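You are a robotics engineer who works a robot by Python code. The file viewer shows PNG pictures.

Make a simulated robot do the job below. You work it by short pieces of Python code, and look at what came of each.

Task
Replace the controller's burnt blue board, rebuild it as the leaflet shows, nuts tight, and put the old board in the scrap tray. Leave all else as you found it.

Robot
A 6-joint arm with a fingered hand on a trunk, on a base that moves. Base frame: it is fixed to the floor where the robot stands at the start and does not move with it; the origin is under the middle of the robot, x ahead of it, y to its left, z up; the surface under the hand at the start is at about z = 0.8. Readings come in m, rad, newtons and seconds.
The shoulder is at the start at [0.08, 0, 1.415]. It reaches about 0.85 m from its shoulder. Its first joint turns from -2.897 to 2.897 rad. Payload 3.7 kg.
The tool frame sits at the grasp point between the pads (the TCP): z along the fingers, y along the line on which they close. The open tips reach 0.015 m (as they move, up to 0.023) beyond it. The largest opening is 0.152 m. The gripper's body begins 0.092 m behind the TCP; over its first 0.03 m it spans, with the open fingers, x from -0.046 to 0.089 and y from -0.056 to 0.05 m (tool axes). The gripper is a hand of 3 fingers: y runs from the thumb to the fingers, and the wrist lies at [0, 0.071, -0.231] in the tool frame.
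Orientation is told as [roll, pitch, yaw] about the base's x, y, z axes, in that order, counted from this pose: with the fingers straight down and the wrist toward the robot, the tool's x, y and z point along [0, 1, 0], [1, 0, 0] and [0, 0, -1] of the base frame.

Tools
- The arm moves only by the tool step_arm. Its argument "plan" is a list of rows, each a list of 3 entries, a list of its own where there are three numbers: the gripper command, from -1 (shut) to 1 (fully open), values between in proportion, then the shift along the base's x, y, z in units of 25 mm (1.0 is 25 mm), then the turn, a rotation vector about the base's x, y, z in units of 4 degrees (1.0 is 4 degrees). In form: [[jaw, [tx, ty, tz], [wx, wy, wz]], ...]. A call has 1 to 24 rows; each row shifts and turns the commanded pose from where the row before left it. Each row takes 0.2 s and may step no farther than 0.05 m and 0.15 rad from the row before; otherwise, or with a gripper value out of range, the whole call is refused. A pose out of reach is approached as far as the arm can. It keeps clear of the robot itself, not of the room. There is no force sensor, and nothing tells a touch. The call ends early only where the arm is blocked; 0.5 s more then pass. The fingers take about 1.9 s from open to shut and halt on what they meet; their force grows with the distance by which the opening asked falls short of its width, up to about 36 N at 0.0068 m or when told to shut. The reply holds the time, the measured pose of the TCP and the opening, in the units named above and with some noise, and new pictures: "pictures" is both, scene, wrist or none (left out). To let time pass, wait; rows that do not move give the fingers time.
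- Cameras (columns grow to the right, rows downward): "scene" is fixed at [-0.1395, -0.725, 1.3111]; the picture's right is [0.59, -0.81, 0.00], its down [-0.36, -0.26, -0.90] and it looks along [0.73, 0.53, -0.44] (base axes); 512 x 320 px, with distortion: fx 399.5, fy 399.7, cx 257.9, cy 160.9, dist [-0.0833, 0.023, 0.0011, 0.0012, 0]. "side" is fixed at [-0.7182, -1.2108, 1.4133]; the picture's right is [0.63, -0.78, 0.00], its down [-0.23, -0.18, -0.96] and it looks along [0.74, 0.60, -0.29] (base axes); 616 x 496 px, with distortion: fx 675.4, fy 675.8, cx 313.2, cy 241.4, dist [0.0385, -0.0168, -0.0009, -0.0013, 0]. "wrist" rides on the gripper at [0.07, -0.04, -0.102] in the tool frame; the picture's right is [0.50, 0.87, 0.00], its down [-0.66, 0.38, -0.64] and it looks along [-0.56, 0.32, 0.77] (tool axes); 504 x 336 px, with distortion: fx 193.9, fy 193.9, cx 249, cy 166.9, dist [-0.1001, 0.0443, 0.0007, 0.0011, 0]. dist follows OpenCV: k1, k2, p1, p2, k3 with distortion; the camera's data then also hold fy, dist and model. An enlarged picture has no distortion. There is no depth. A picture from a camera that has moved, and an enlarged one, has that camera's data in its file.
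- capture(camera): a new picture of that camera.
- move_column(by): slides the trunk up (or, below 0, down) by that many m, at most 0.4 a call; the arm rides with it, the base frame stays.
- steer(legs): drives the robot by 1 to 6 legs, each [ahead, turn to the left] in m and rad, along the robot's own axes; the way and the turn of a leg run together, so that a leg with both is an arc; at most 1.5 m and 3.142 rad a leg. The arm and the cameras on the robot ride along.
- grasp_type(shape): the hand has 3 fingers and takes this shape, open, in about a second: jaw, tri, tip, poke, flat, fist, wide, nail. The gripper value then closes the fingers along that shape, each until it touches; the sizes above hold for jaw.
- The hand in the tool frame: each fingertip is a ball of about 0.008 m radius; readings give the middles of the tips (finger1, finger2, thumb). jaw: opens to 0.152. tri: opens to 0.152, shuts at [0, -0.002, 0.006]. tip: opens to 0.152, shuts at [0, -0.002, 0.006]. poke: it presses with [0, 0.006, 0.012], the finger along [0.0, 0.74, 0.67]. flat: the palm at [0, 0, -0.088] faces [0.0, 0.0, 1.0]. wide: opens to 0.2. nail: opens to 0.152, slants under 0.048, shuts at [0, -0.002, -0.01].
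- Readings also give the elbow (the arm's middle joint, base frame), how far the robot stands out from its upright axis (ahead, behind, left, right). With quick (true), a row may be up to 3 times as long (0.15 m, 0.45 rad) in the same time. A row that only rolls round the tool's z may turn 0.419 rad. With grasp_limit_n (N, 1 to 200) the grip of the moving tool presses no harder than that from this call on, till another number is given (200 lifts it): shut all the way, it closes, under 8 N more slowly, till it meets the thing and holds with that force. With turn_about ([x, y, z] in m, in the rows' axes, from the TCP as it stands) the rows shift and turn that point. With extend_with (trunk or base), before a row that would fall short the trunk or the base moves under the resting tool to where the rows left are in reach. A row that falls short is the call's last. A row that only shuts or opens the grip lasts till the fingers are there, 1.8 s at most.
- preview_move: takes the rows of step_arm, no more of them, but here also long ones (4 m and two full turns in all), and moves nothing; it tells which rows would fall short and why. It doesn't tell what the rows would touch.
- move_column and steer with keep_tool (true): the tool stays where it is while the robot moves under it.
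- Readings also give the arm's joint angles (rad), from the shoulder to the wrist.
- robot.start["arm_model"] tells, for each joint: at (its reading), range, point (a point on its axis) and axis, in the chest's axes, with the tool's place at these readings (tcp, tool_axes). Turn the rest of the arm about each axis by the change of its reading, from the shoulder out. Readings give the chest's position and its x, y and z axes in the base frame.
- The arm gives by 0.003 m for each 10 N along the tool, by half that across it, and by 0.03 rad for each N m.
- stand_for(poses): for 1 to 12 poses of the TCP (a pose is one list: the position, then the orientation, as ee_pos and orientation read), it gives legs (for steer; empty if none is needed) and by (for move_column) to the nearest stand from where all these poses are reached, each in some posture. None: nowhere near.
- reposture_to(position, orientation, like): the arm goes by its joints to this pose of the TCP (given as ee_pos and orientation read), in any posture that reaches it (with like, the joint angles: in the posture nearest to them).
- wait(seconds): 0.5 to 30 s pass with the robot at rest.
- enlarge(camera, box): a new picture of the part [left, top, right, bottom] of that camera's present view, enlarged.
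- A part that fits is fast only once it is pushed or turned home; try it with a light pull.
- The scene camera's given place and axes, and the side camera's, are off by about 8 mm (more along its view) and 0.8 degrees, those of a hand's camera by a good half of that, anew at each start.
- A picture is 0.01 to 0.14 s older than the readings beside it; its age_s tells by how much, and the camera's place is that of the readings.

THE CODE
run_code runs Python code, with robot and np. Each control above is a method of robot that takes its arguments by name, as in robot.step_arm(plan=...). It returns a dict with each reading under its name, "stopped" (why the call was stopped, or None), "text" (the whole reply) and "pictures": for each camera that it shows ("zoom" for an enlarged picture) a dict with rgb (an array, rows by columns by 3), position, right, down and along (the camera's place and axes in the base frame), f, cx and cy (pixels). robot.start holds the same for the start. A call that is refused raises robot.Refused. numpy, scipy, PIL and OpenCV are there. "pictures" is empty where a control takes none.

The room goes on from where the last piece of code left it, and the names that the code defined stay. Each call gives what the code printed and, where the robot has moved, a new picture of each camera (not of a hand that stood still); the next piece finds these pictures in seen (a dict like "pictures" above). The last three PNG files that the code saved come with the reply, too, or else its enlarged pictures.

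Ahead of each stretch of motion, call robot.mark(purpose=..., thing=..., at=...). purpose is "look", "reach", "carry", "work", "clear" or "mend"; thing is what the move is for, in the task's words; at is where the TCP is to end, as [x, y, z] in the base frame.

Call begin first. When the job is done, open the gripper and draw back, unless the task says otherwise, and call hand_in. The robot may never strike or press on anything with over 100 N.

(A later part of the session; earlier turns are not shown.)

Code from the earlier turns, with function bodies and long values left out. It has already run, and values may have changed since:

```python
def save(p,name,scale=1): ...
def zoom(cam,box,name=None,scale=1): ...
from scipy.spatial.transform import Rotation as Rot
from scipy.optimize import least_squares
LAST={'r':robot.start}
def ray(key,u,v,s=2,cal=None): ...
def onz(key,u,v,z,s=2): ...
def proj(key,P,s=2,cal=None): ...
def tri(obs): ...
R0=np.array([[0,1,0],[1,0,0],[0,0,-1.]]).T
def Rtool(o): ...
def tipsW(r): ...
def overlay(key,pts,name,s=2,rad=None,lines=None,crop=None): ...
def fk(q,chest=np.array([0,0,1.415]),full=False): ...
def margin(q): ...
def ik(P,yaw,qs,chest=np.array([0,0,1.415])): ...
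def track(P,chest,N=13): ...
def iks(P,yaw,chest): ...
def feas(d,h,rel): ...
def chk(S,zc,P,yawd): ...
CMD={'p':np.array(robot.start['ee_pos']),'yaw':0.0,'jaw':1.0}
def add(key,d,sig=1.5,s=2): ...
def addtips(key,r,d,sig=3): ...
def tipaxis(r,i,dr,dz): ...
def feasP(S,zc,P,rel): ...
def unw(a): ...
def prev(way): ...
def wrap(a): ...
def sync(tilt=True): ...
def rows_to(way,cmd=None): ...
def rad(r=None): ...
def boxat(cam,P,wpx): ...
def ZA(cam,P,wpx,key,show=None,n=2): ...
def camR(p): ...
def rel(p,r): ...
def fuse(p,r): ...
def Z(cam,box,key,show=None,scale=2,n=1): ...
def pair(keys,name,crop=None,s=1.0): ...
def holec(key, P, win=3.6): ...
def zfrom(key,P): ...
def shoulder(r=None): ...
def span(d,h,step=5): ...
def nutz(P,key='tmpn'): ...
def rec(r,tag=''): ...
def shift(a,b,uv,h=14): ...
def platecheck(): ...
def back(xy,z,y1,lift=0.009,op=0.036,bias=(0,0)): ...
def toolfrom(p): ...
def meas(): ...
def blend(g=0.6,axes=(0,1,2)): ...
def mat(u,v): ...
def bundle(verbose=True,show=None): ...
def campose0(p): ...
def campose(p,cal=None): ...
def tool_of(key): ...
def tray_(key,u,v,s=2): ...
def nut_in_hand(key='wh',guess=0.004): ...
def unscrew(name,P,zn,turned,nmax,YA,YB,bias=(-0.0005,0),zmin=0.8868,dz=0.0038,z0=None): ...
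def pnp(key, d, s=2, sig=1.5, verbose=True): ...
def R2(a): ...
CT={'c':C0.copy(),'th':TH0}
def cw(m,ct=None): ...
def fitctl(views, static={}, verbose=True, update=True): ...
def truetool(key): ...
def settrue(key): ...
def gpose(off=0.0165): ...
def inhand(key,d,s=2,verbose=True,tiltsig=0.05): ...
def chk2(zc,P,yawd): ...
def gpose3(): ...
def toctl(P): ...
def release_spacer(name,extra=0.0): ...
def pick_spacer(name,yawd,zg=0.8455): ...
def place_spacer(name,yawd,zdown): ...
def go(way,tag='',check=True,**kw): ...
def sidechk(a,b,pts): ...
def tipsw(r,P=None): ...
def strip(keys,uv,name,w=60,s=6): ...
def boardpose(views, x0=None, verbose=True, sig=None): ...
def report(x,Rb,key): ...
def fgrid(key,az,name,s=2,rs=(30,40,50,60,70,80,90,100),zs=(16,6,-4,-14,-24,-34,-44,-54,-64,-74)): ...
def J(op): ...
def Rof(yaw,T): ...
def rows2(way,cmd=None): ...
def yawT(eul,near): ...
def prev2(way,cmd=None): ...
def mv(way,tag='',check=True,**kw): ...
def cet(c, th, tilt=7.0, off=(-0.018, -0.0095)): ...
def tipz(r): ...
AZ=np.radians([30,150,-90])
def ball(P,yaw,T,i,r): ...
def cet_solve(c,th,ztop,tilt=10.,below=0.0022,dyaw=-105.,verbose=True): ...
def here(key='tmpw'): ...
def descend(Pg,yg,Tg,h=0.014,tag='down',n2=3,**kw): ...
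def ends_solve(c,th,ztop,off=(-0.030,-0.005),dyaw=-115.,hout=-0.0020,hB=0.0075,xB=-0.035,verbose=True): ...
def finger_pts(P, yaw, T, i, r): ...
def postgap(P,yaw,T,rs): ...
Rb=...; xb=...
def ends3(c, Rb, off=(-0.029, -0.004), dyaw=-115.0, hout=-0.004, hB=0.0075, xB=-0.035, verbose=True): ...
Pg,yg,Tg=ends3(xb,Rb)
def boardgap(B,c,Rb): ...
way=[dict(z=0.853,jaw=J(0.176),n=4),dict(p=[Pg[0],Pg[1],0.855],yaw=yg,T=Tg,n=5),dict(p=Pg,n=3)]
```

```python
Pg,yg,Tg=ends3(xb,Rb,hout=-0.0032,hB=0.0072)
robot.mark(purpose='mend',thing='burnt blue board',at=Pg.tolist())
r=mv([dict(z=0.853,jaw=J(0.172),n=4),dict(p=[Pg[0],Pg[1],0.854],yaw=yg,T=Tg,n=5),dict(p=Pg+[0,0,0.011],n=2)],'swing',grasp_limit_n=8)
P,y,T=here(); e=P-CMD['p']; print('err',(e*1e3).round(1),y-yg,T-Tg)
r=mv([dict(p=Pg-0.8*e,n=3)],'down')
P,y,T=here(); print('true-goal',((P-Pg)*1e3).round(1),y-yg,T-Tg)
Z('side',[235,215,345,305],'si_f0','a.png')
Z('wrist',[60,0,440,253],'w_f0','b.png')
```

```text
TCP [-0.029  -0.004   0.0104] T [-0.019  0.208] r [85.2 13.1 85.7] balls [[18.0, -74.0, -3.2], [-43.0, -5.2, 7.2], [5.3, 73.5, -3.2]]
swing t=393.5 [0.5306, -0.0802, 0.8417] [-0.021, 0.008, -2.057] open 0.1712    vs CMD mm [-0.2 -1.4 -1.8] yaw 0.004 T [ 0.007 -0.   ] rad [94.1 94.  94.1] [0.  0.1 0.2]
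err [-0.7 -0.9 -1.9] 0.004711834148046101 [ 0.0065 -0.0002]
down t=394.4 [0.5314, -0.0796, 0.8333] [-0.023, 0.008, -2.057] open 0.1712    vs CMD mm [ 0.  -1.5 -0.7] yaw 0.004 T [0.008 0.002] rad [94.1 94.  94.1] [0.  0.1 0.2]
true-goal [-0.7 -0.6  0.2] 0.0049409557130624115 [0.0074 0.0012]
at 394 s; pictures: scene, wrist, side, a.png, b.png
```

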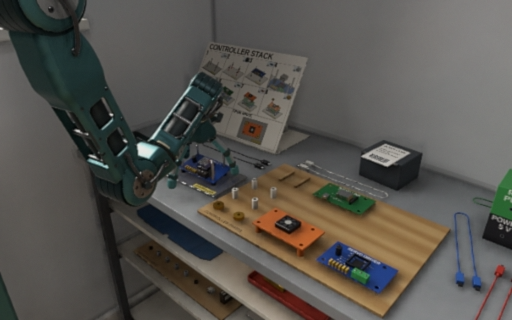

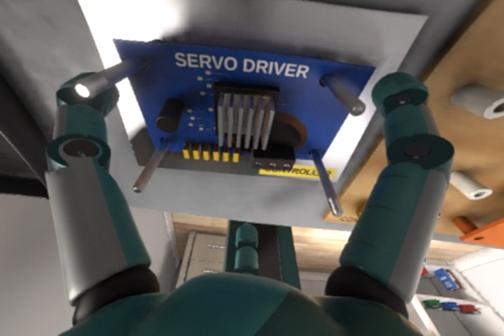

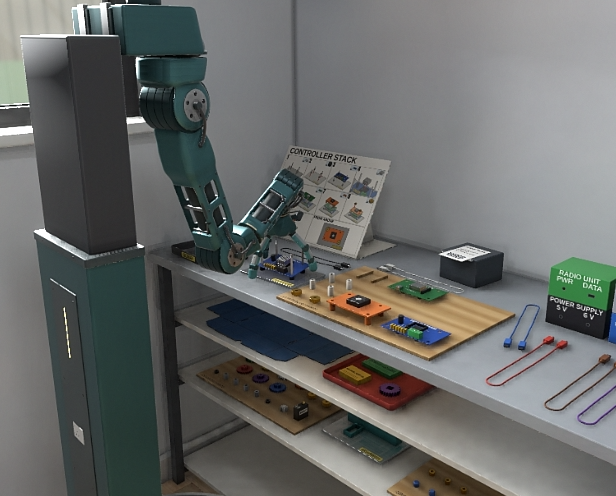

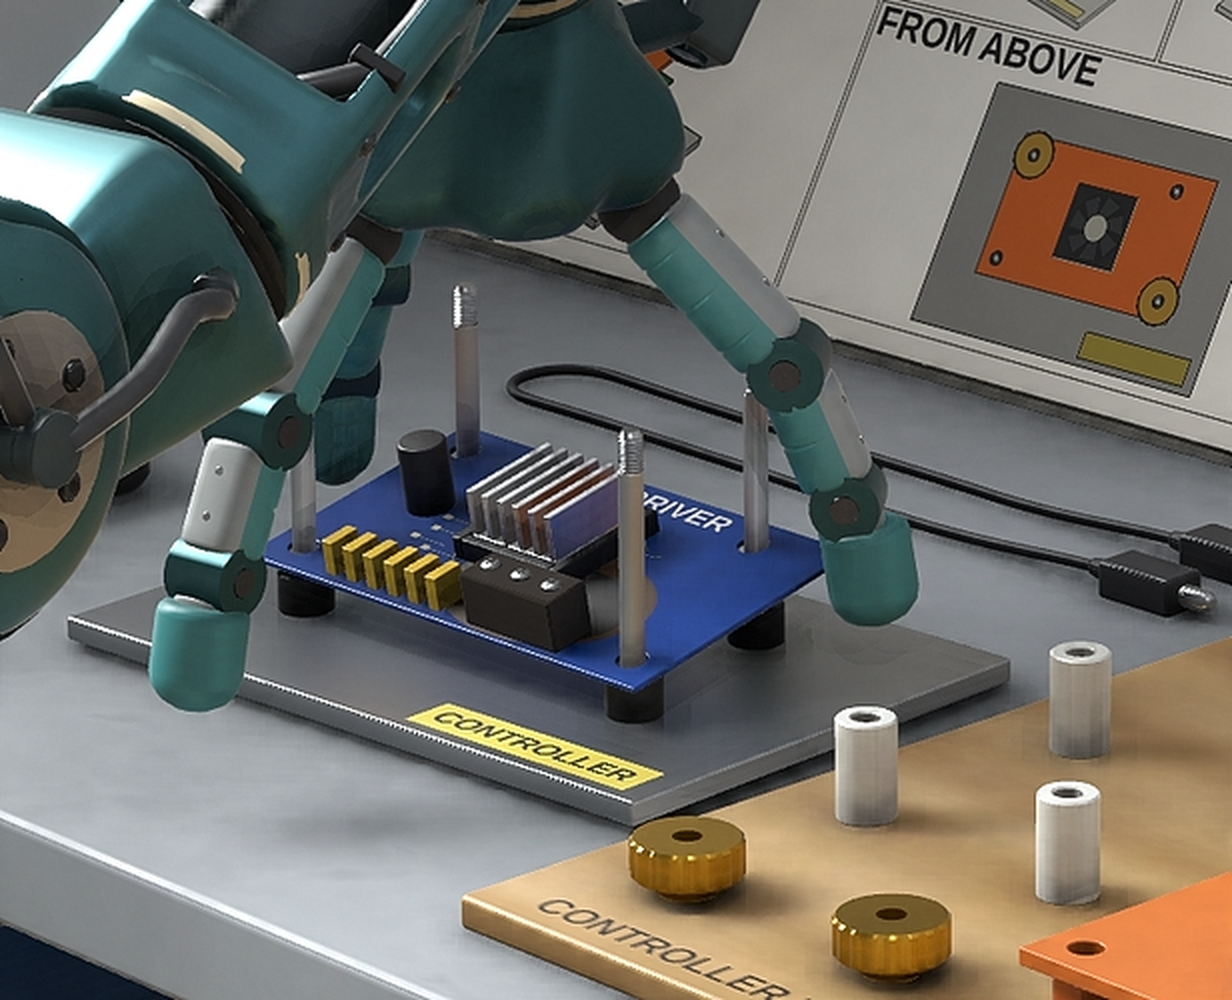

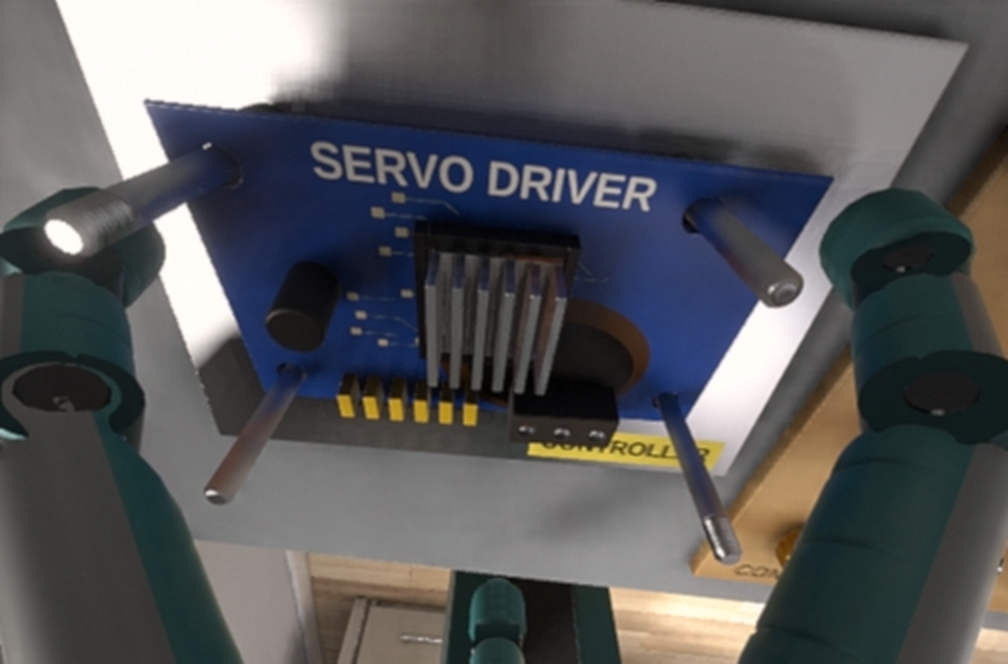

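```python
r=mv([dict(jaw=-1.0,n=1),dict(n=10)],'close',grasp_limit_n=8)
P,y,T=here(); print('true-goal',((P-Pg)*1e3).round(1),y-yg,T-Tg,r['fingertips'])
Z('side',[250,245,325,295],'si_f1','a.png')
Z('wrist',[60,0,440,253],'w_f1','b.png')
Z('side',[235,222,338,305],'tmp',show=False); sidechk('si_s0','tmp',dict(plFL=(72,596),plFR=(675,793),plBR=(1078,641)))
```

```text
close t=398.1 [0.5314, -0.0796, 0.8335] [-0.023, 0.008, -2.057] open 0.1345    vs CMD mm [ 0.  -1.5 -0.5] yaw 0.004 T [0.008 0.002] rad [85.8 54.4 85.3] [6.4 5.5 6.1]
true-goal [-0.6 -0.6  0.5] 0.005069658164249535 [0.0074 0.0008] [[0.0747, 0.0423, 0.0064], [-0.047, 0.0274, 0.0055], [-0.0006, -0.0853, 0.0061]]
{'plFL': [-0.05, 0.0, 0.86], 'plFR': [-0.03, -0.03, 0.98], 'plBR': [-0.02, 0.02, 1.0]}
at 401 s; pictures: scene, wrist, side, a.png, b.png
```

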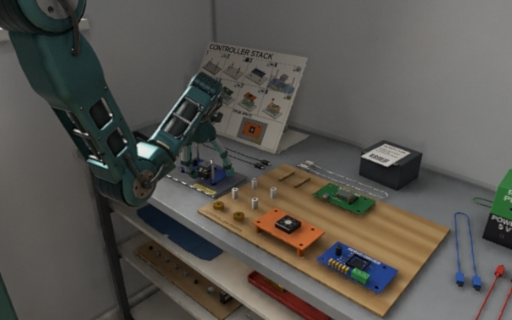

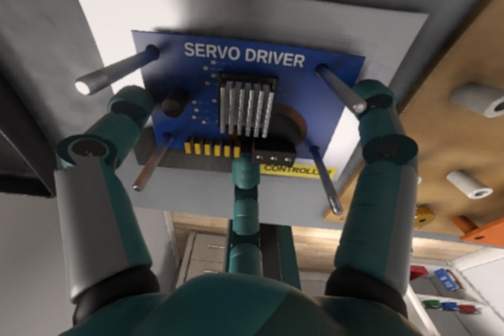

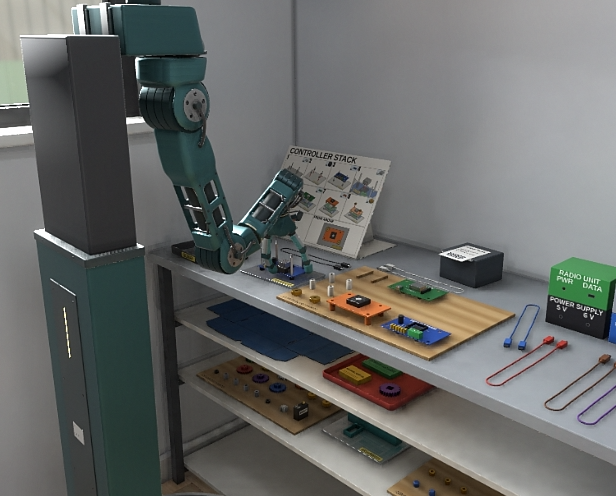

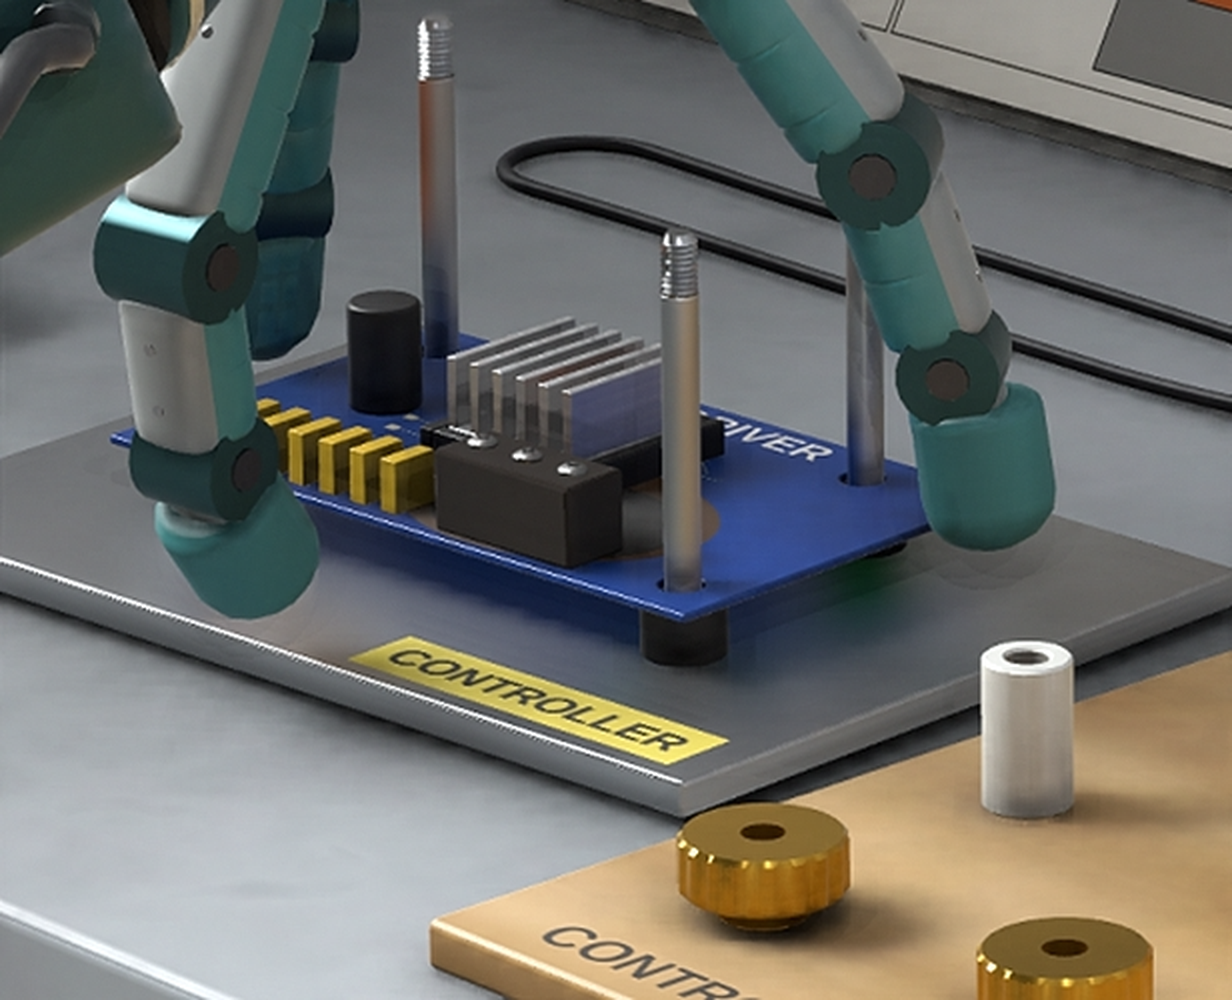

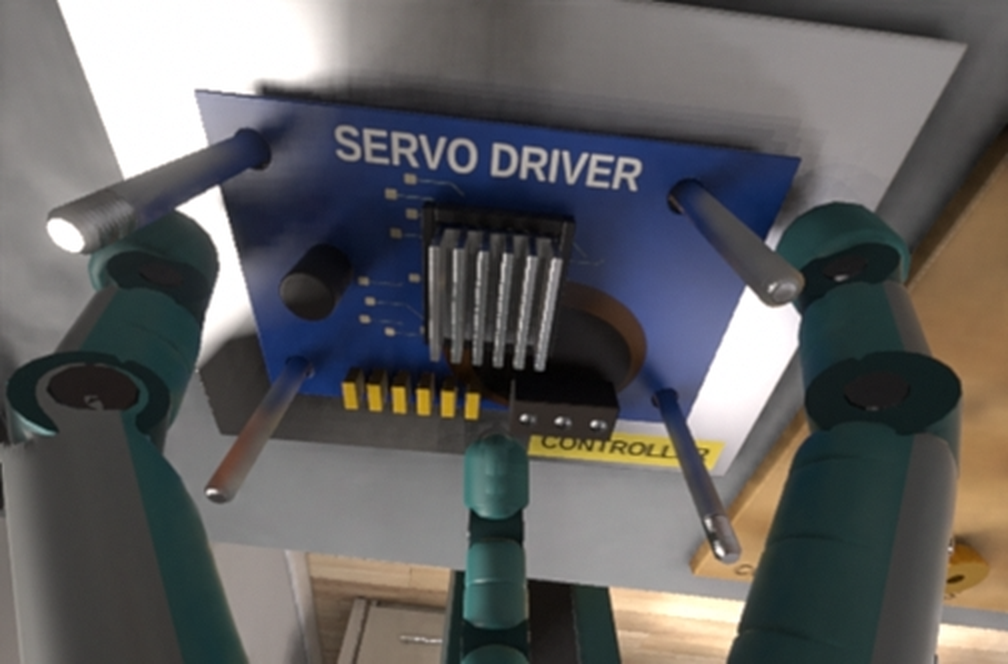

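```python
Pg,yg,Tg=ends3([0.5615,-0.0770,0.8194],Rot.from_rotvec([0,0,np.radians(-3.5)]).as_matrix(),hout=-0.0024,hB=0.0070)
print(Pg,yg,Tg,postgap(Pg,yg,Tg,[0.085,0,0.085]),postgap(Pg,yg,Tg,[0.094,0,0.094]))
robot.mark(purpose='mend',thing='burnt blue board',at=Pg.tolist())
r=mv([dict(jaw=J(0.170),dp=[0,0,0.003],n=1),dict(n=5)],'open')
Z('side',[250,245,325,295],'si_f2','a.png')
Z('wrist',[60,0,440,253],'w_f2','b.png')
Z('side',[235,222,338,305],'tmp',show=False); sidechk('si_s0','tmp',dict(plFL=(72,596),plFR=(675,793),plBR=(1078,641)))
```

```text
TCP [-0.029  -0.004   0.0104] T [-0.018  0.19 ] r [85.3 13.2 85.7] balls [[18.2, -74.0, -2.4], [-43.0, -5.2, 7.0], [5.5, 73.5, -2.4]]
[ 0.5323 -0.0792  0.8298] -2.06821516361328 [-0.0061  0.1906] {(0, 'pBR'): np.float64(4.9), (2, 'pBL'): np.float64(3.0)} {(0, 'pBR'): np.float64(8.9), (2, 'pBL'): np.float64(2.6)}
open t=402.6 [0.5308, -0.08, 0.8363] [-0.022, 0.002, -2.058] open 0.1696    vs CMD mm [-0.6 -1.9 -0.7] yaw 0.003 T [0.002 0.003] rad [92.9 92.6 93.8] [1.8 1.8 0.7]
{'plFL': [-0.05, 0.0, 0.86], 'plFR': [-0.06, -0.02, 0.97], 'plBR': [-0.01, 0.03, 1.0]}
at 403 s; pictures: scene, wrist, side, a.png, b.png
```

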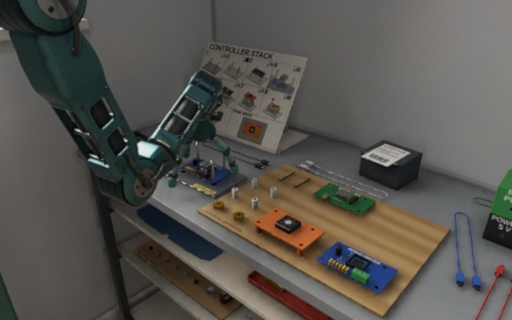

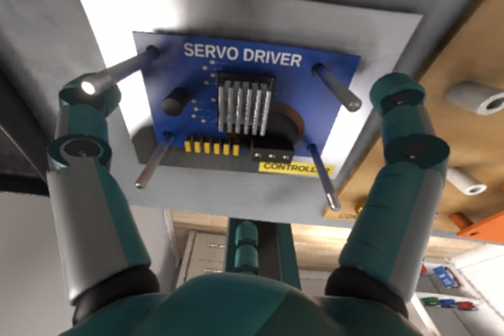

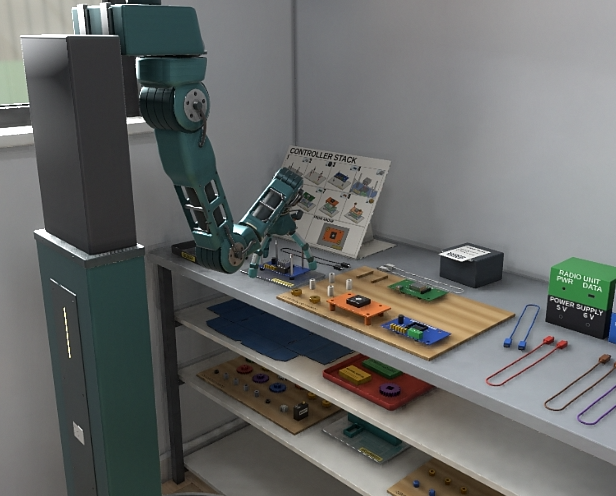

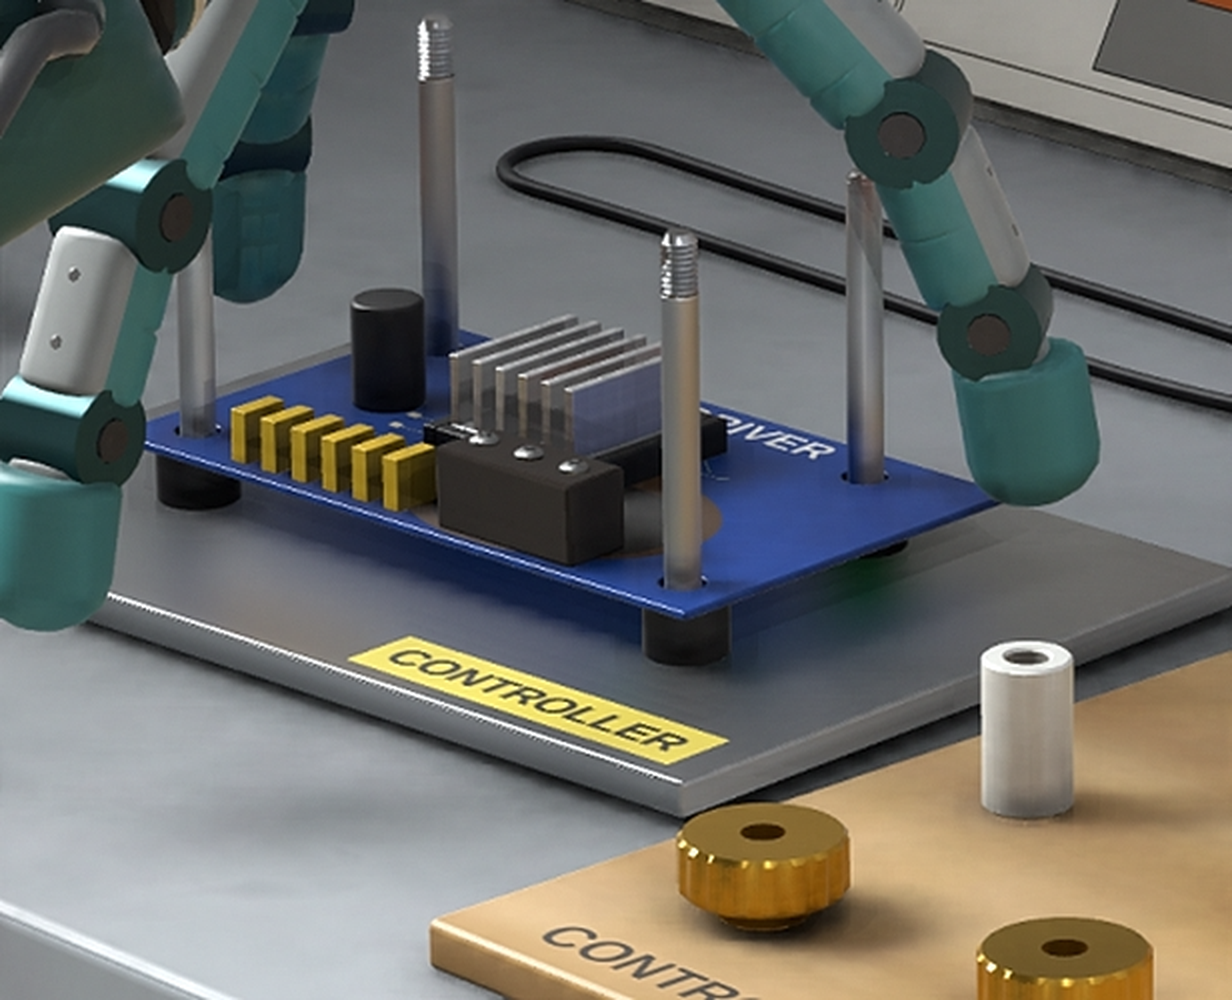

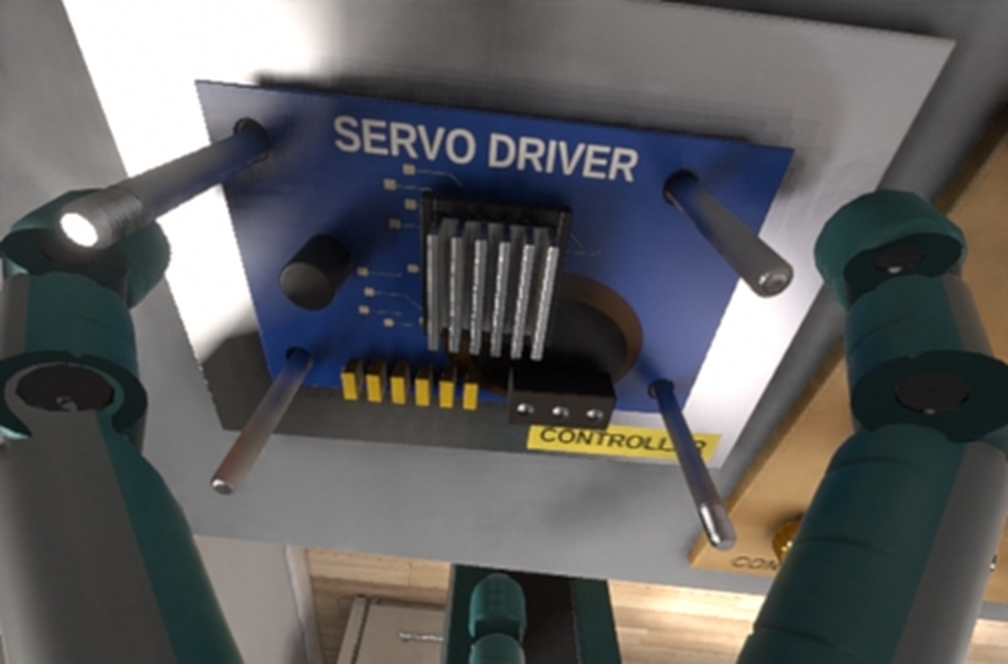

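```python
r=mv([dict(p=Pg+[0,0.001,0.006],yaw=yg-0.002,T=Tg-[0.005,0],n=4)],'lean')
P,y,T=here(); e=P-CMD['p']; print('err',(e*1e3).round(1),y-yg,T-Tg)
r=mv([dict(p=Pg-e,n=2)],'down')
P,y,T=here(); print('true-goal',((P-Pg)*1e3).round(1),y-yg,T-Tg)
print([(ball(P,y,T,i,rr)[2]-0.8194).round(4) for i,rr in enumerate([0.0855,0.013,0.0855])],postgap(P,y,T,[0.085,0,0.085]))
Z('side',[250,245,325,295],'si_f3','a.png')
Z('wrist',[60,0,440,253],'w_f3','b.png')
```

```text
lean t=403.7 [0.5312, -0.0785, 0.8329] [-0.163, -0.101, -2.06] open 0.1697    vs CMD mm [-1.1 -0.3 -2.9] yaw 0.002 T [-0.001  0.001] rad [92.9 92.6 92.8] [1.8 1.8 0.8]
err [-1.1 -0.  -2.5] -9.898115320794432e-05 [-0.0058  0.0012]
down t=404.4 [0.5323, -0.0795, 0.8319] [-0.161, -0.099, -2.057] open 0.1697    vs CMD mm [-1.1 -0.3 -0.4] yaw 0.005 T [-0.    -0.002] rad [92.9 92.6 92.8] [1.8 1.8 0.8]
true-goal [-0.3 -0.1  1.7] 0.0019521317489124002 [-0.0049 -0.0019]
[np.float64(-0.0002), np.float64(0.0087), np.float64(-0.001)] {(0, 'pBR'): np.float64(5.6), (2, 'pBL'): np.float64(3.6)}
at 404 s; pictures: scene, wrist, side, a.png, b.png
```

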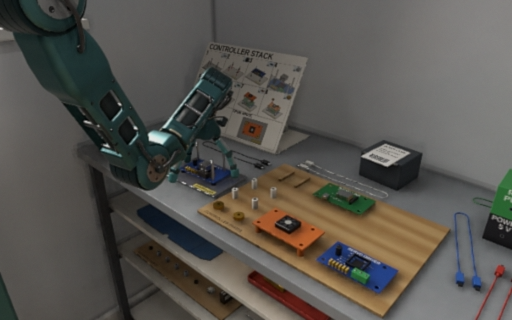

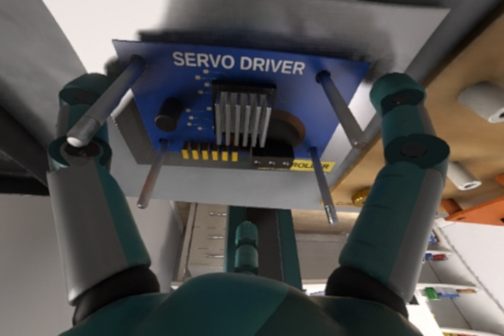

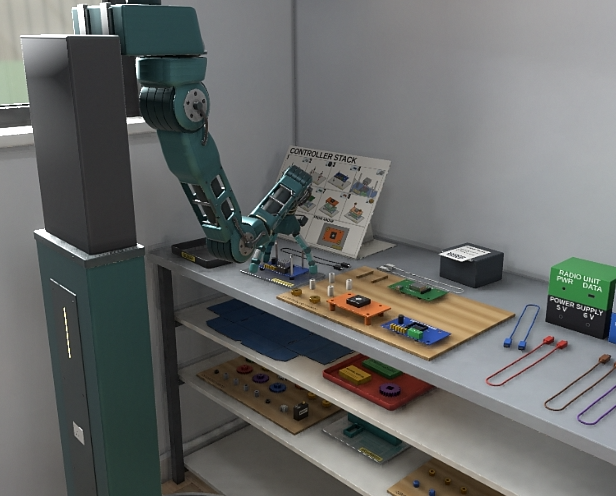

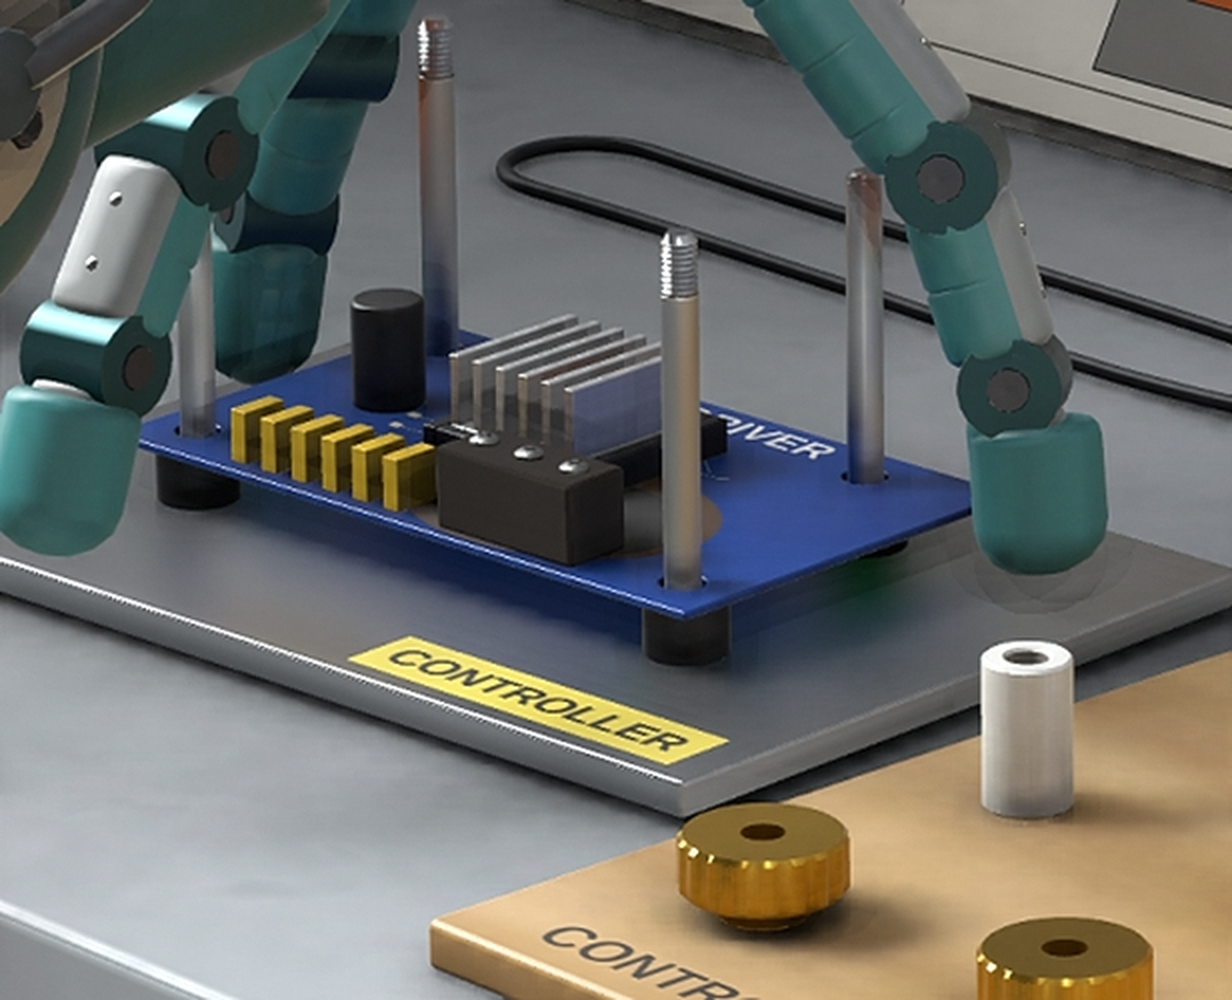

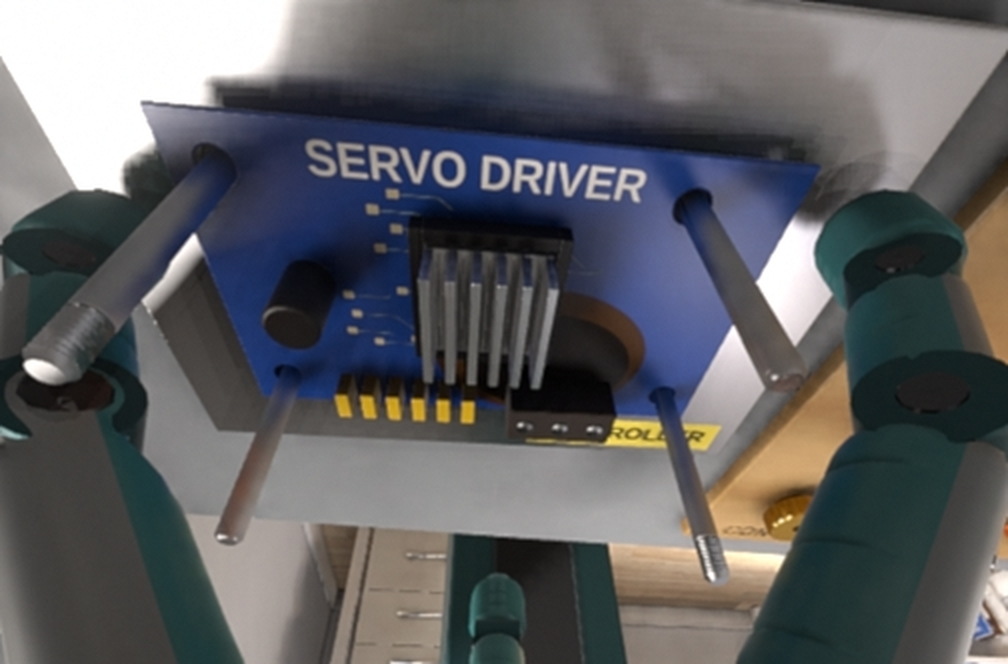

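```python
def tipz(r): return np.interp(r,[0,0.0845,0.0943,0.108],[0.006,0.006,0.0002,-0.0093])
r=mv([dict(jaw=-1.0,dp=[0,0,-0.0013],dT=[0.003,0],n=1),dict(n=6)],'close',grasp_limit_n=6)
def settle(maxn=10):
    last=rad()[0]
    for k in range(maxn):
        r=robot.wait(seconds=0.5); LAST['r']=r; now=rad()[0]; print('   t %.1f'%r['clock'],now,np.round((np.array(r['ee_pos'])-CMD['p'])*1e3,1))
        if np.abs(now-last).max()<1.3: break
        last=now
    return r
r=settle()
P,y,T=here(); print('true-goal',((P-Pg)*1e3).round(1),y-yg,T-Tg,r['fingertips'])
Z('side',[250,245,325,295],'si_f4','a.png')
Z('wrist',[60,0,440,253],'w_f4','b.png')
Z('side',[235,222,338,305],'tmp',show=False); sidechk('si_s0','tmp',dict(plFL=(72,596),plFR=(675,793),plBR=(1078,641)))
```

```text
close t=406.3 [0.5336, -0.0807, 0.8306] [-0.164, -0.095, -2.058] open 0.1417    vs CMD mm [ 0.2 -1.5 -0.4] yaw 0.004 T [ 0.002 -0.001] rad [82.  69.3 87. ] [6.2 6.3 4. ]
   t 406.8 [82.  62.1 87. ] [ 0.2 -1.5 -0.3]
   t 407.3 [82.  55.3 87. ] [ 0.2 -1.5 -0.4]
   t 407.9 [82.  47.1 87. ] [ 0.2 -1.5 -0.4]
   t 408.5 [82.  39.4 87. ] [ 0.2 -1.5 -0.4]
   t 409.0 [82.  32.1 87. ] [ 0.2 -1.5 -0.3]
   t 409.5 [82.  25.1 87. ] [ 0.2 -1.5 -0.3]
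   t 410.0 [82.  17.9 87. ] [ 0.2 -1.5 -0.3]
   t 410.5 [82. 11. 87.] [-0.2 -1.4 -0.2]
   t 411.1 [79.2  6.9 77. ] [-1.1  0.4 -0.6]
   t 411.6 [79.2  6.9 77. ] [-1.   0.4 -0.6]
true-goal [-0.6  0.6  0.9] 0.0031033438284060466 [0.0024 0.0006] [[0.0683, 0.04, 0.0066], [-0.0063, 0.0029, 0.005], [0.0003, -0.077, 0.0052]]
{'plFL': [0.88, 0.03, 0.85], 'plFR': [2.69, -0.26, 0.89], 'plBR': [1.39, -0.53, 0.98]}
at 412 s; pictures: scene, wrist, side, a.png, b.png
```

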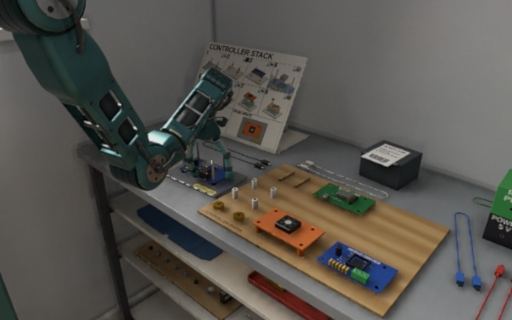

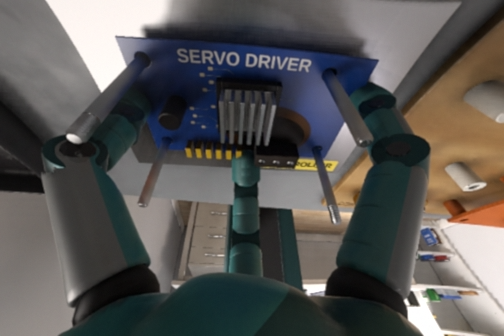

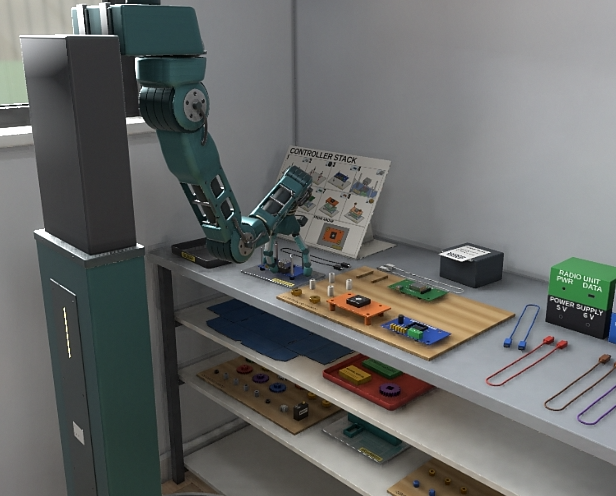

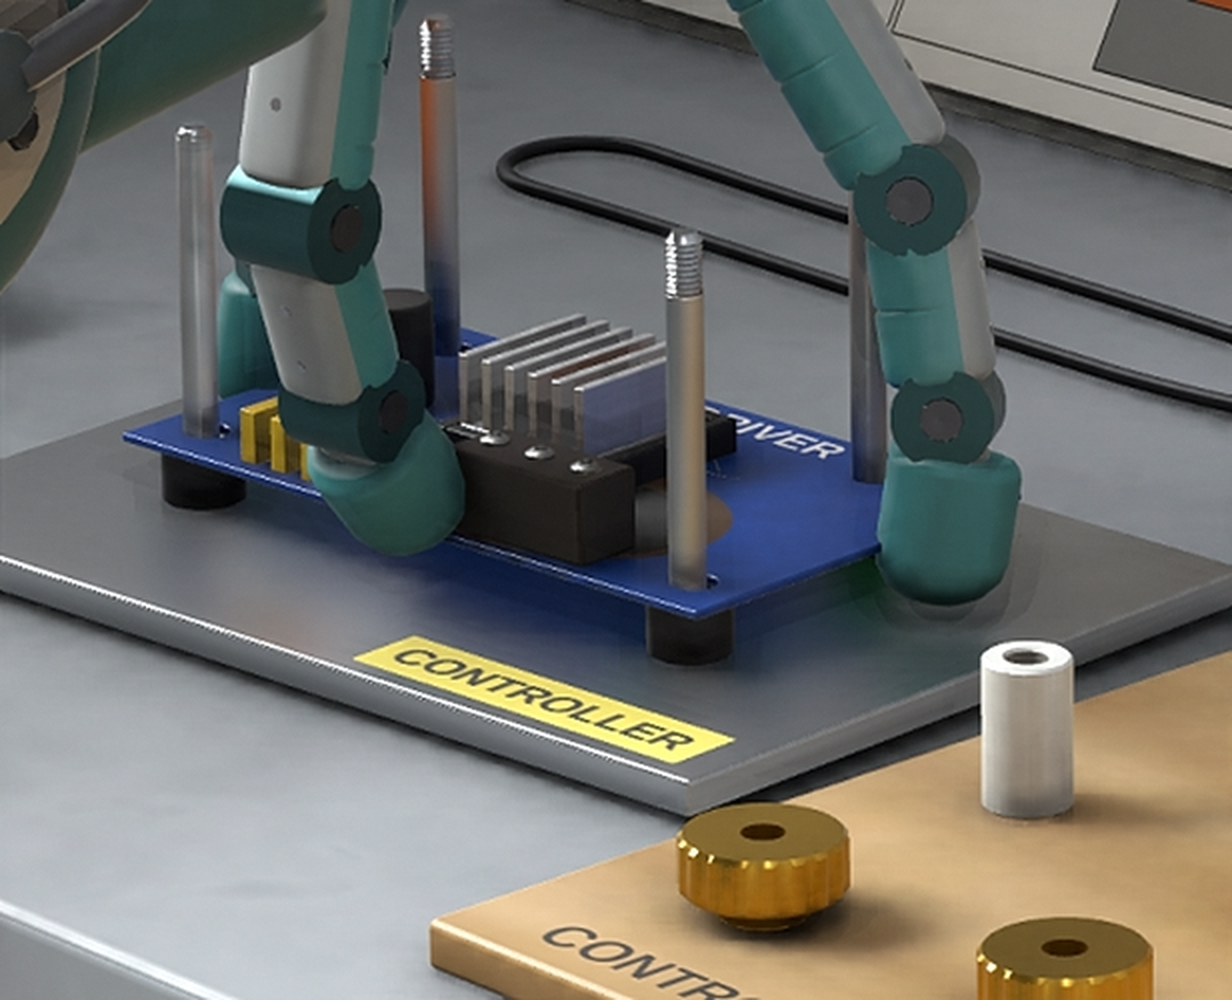

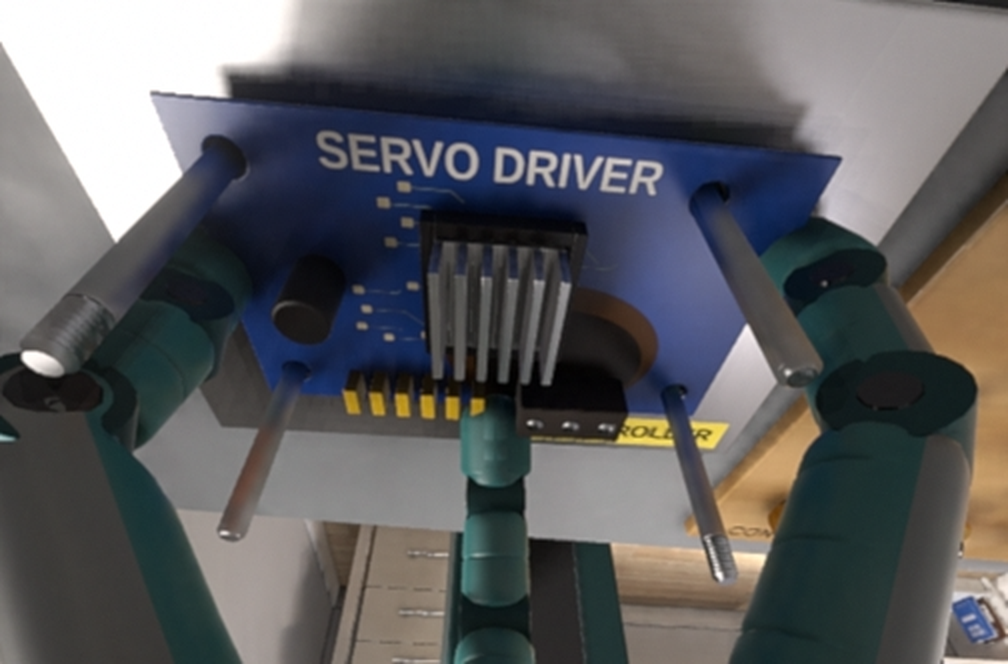

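```python
robot.mark(purpose='carry',thing='burnt blue board',at=[0.530,-0.077,0.91])
r=mv([dict(dp=[-0.0015,0.0025,0.006],n=2)],'lift')
P,y,T=here(); print('true-goal',((P-Pg)*1e3).round(1),y-yg,T-Tg,r['fingertips'])
Z('side',[250,245,325,295],'si_f5','a.png')
Z('wrist',[60,0,440,253],'w_f5','b.png')
WP=dict(cBL=(160,100),cBR=(830,162),txt=(490,165),cap=(300,315),term=(575,428),pins=(375,400))
sidechk('w_f4','w_f5',WP)
Z('side',[235,222,338,305],'tmp',show=False); sidechk('si_s0','tmp',dict(plFL=(72,596),plFR=(675,793),plBR=(1078,641)))
```

```text
lift t=413.0 [0.532, -0.0762, 0.8361] [-0.169, -0.096, -2.061] open 0.0903    vs CMD mm [ 0.1  0.5 -0.9] yaw 0.001 T [0.004 0.004] rad [79.2  6.9 75.1] [6.6 5.  5.7]
true-goal [-1.   2.6  5.9] -0.0012627028798886109 [0.0019 0.0035] [[0.0683, 0.04, 0.0066], [-0.0063, 0.0029, 0.005], [-0.0005, -0.0751, 0.0057]]
{'cBL': [1.73, -1.91, 0.98], 'cBR': [-0.0, -1.39, 0.98], 'txt': [0.52, -1.94, 0.97], 'cap': [0.44, -1.84, 0.96], 'term': [0.52, -0.42, 0.94], 'pins': [0.34, -1.19, 0.98]}
{'plFL': [0.88, 0.03, 0.85], 'plFR': [2.68, -0.26, 0.89], 'plBR': [1.39, -0.53, 0.98]}
at 413 s; pictures: scene, wrist, side, a.png, b.png
```

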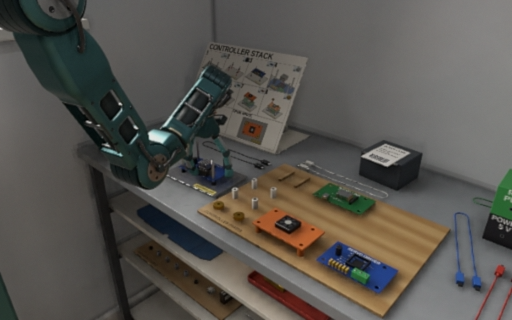

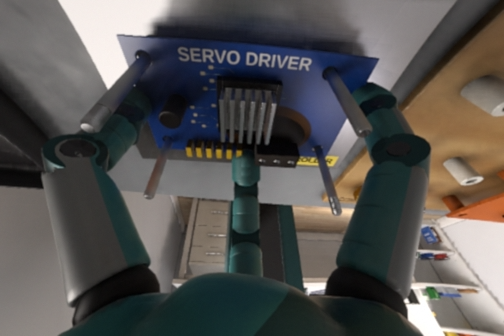

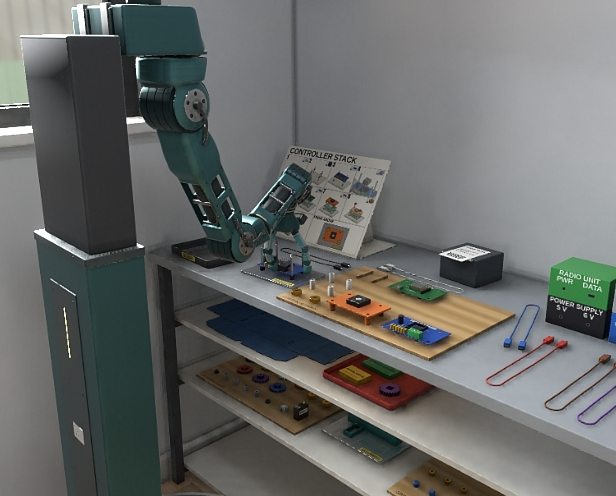

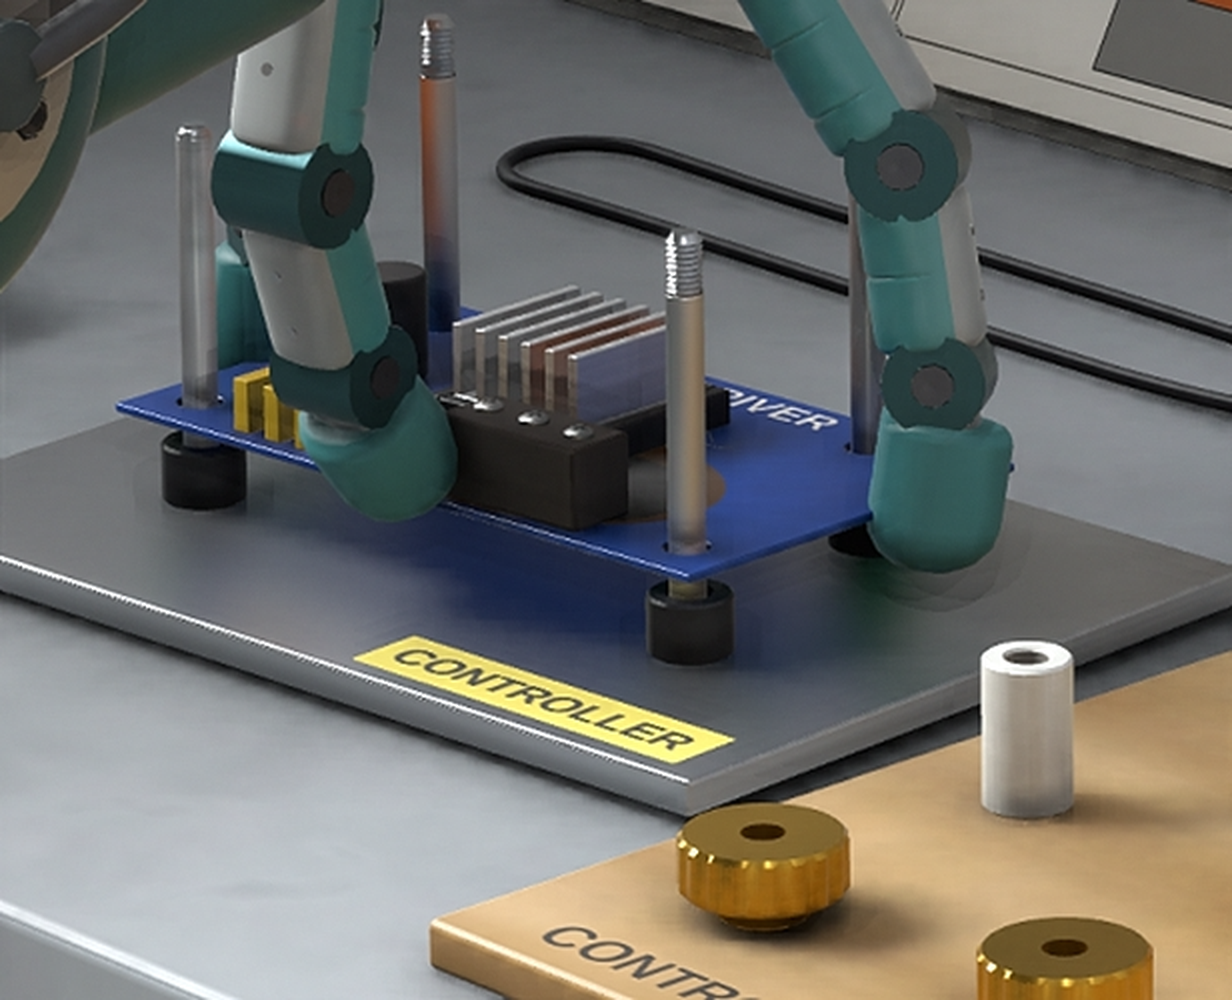

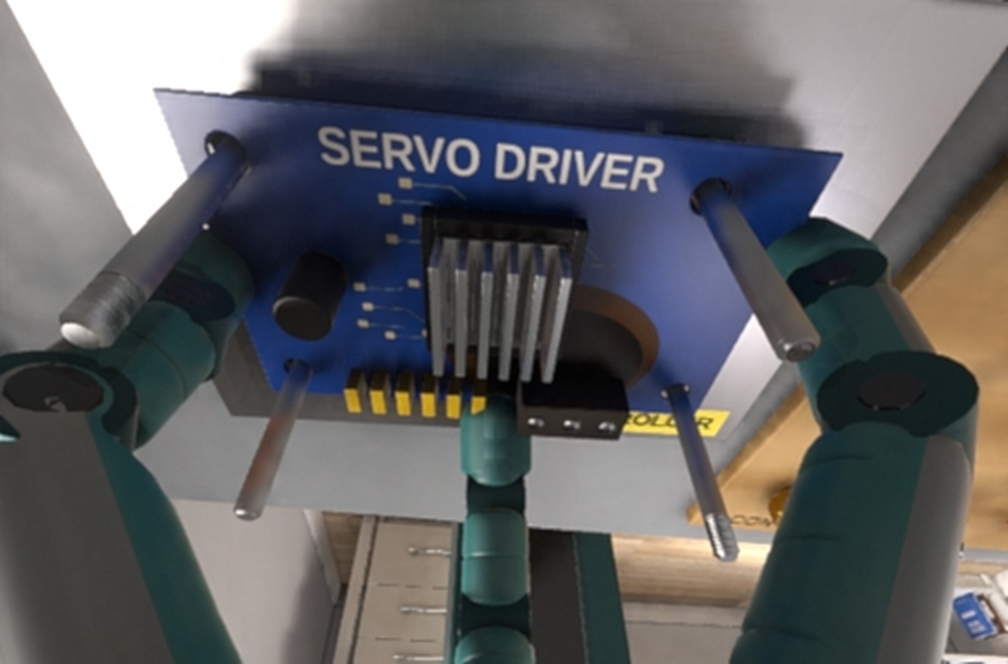

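```python
def col(by,tag='column'):
    r=robot.move_column(by=by); 
    if r['stopped']: print('STOPPED',r['text'])
    CMD['p']=CMD['p']+[0,0,by]; rec(r,tag); print('   vs CMD mm',np.round((np.array(r['ee_pos'])-CMD['p'])*1000,1),'chest',r['chest position'][2],'rad',*rad(r)); return r
r=col(0.02)
Z('side',[250,235,325,295],'si_f6','a.png')
Z('wrist',[60,0,440,253],'w_f6','b.png'); sidechk('w_f5','w_f6',WP)
Z('side',[235,222,338,305],'tmp',show=False); sidechk('si_s0','tmp',dict(plFL=(72,596),plFR=(675,793),plBR=(1078,641)))
```

```text
column t=413.9 [0.5313, -0.0768, 0.8562] [-0.167, -0.096, -2.062] open 0.0897    vs CMD mm [-0.6 -0.1 -0.8] chest 1.3043 rad [79.4  6.9 75.1] [5.4 5.  5.7]
{'cBL': [1.92, -0.32, 0.97], 'cBR': [1.44, 1.16, 0.86], 'txt': [0.74, 0.13, 0.99], 'cap': [0.27, -0.18, 0.97], 'term': [0.32, 0.41, 0.98], 'pins': [0.19, -0.26, 0.88]}
{'plFL': [0.9, 0.03, 0.85], 'plFR': [2.63, -0.27, 0.88], 'plBR': [1.45, -0.57, 0.98]}
at 414 s; pictures: scene, wrist, side, a.png, b.png
```

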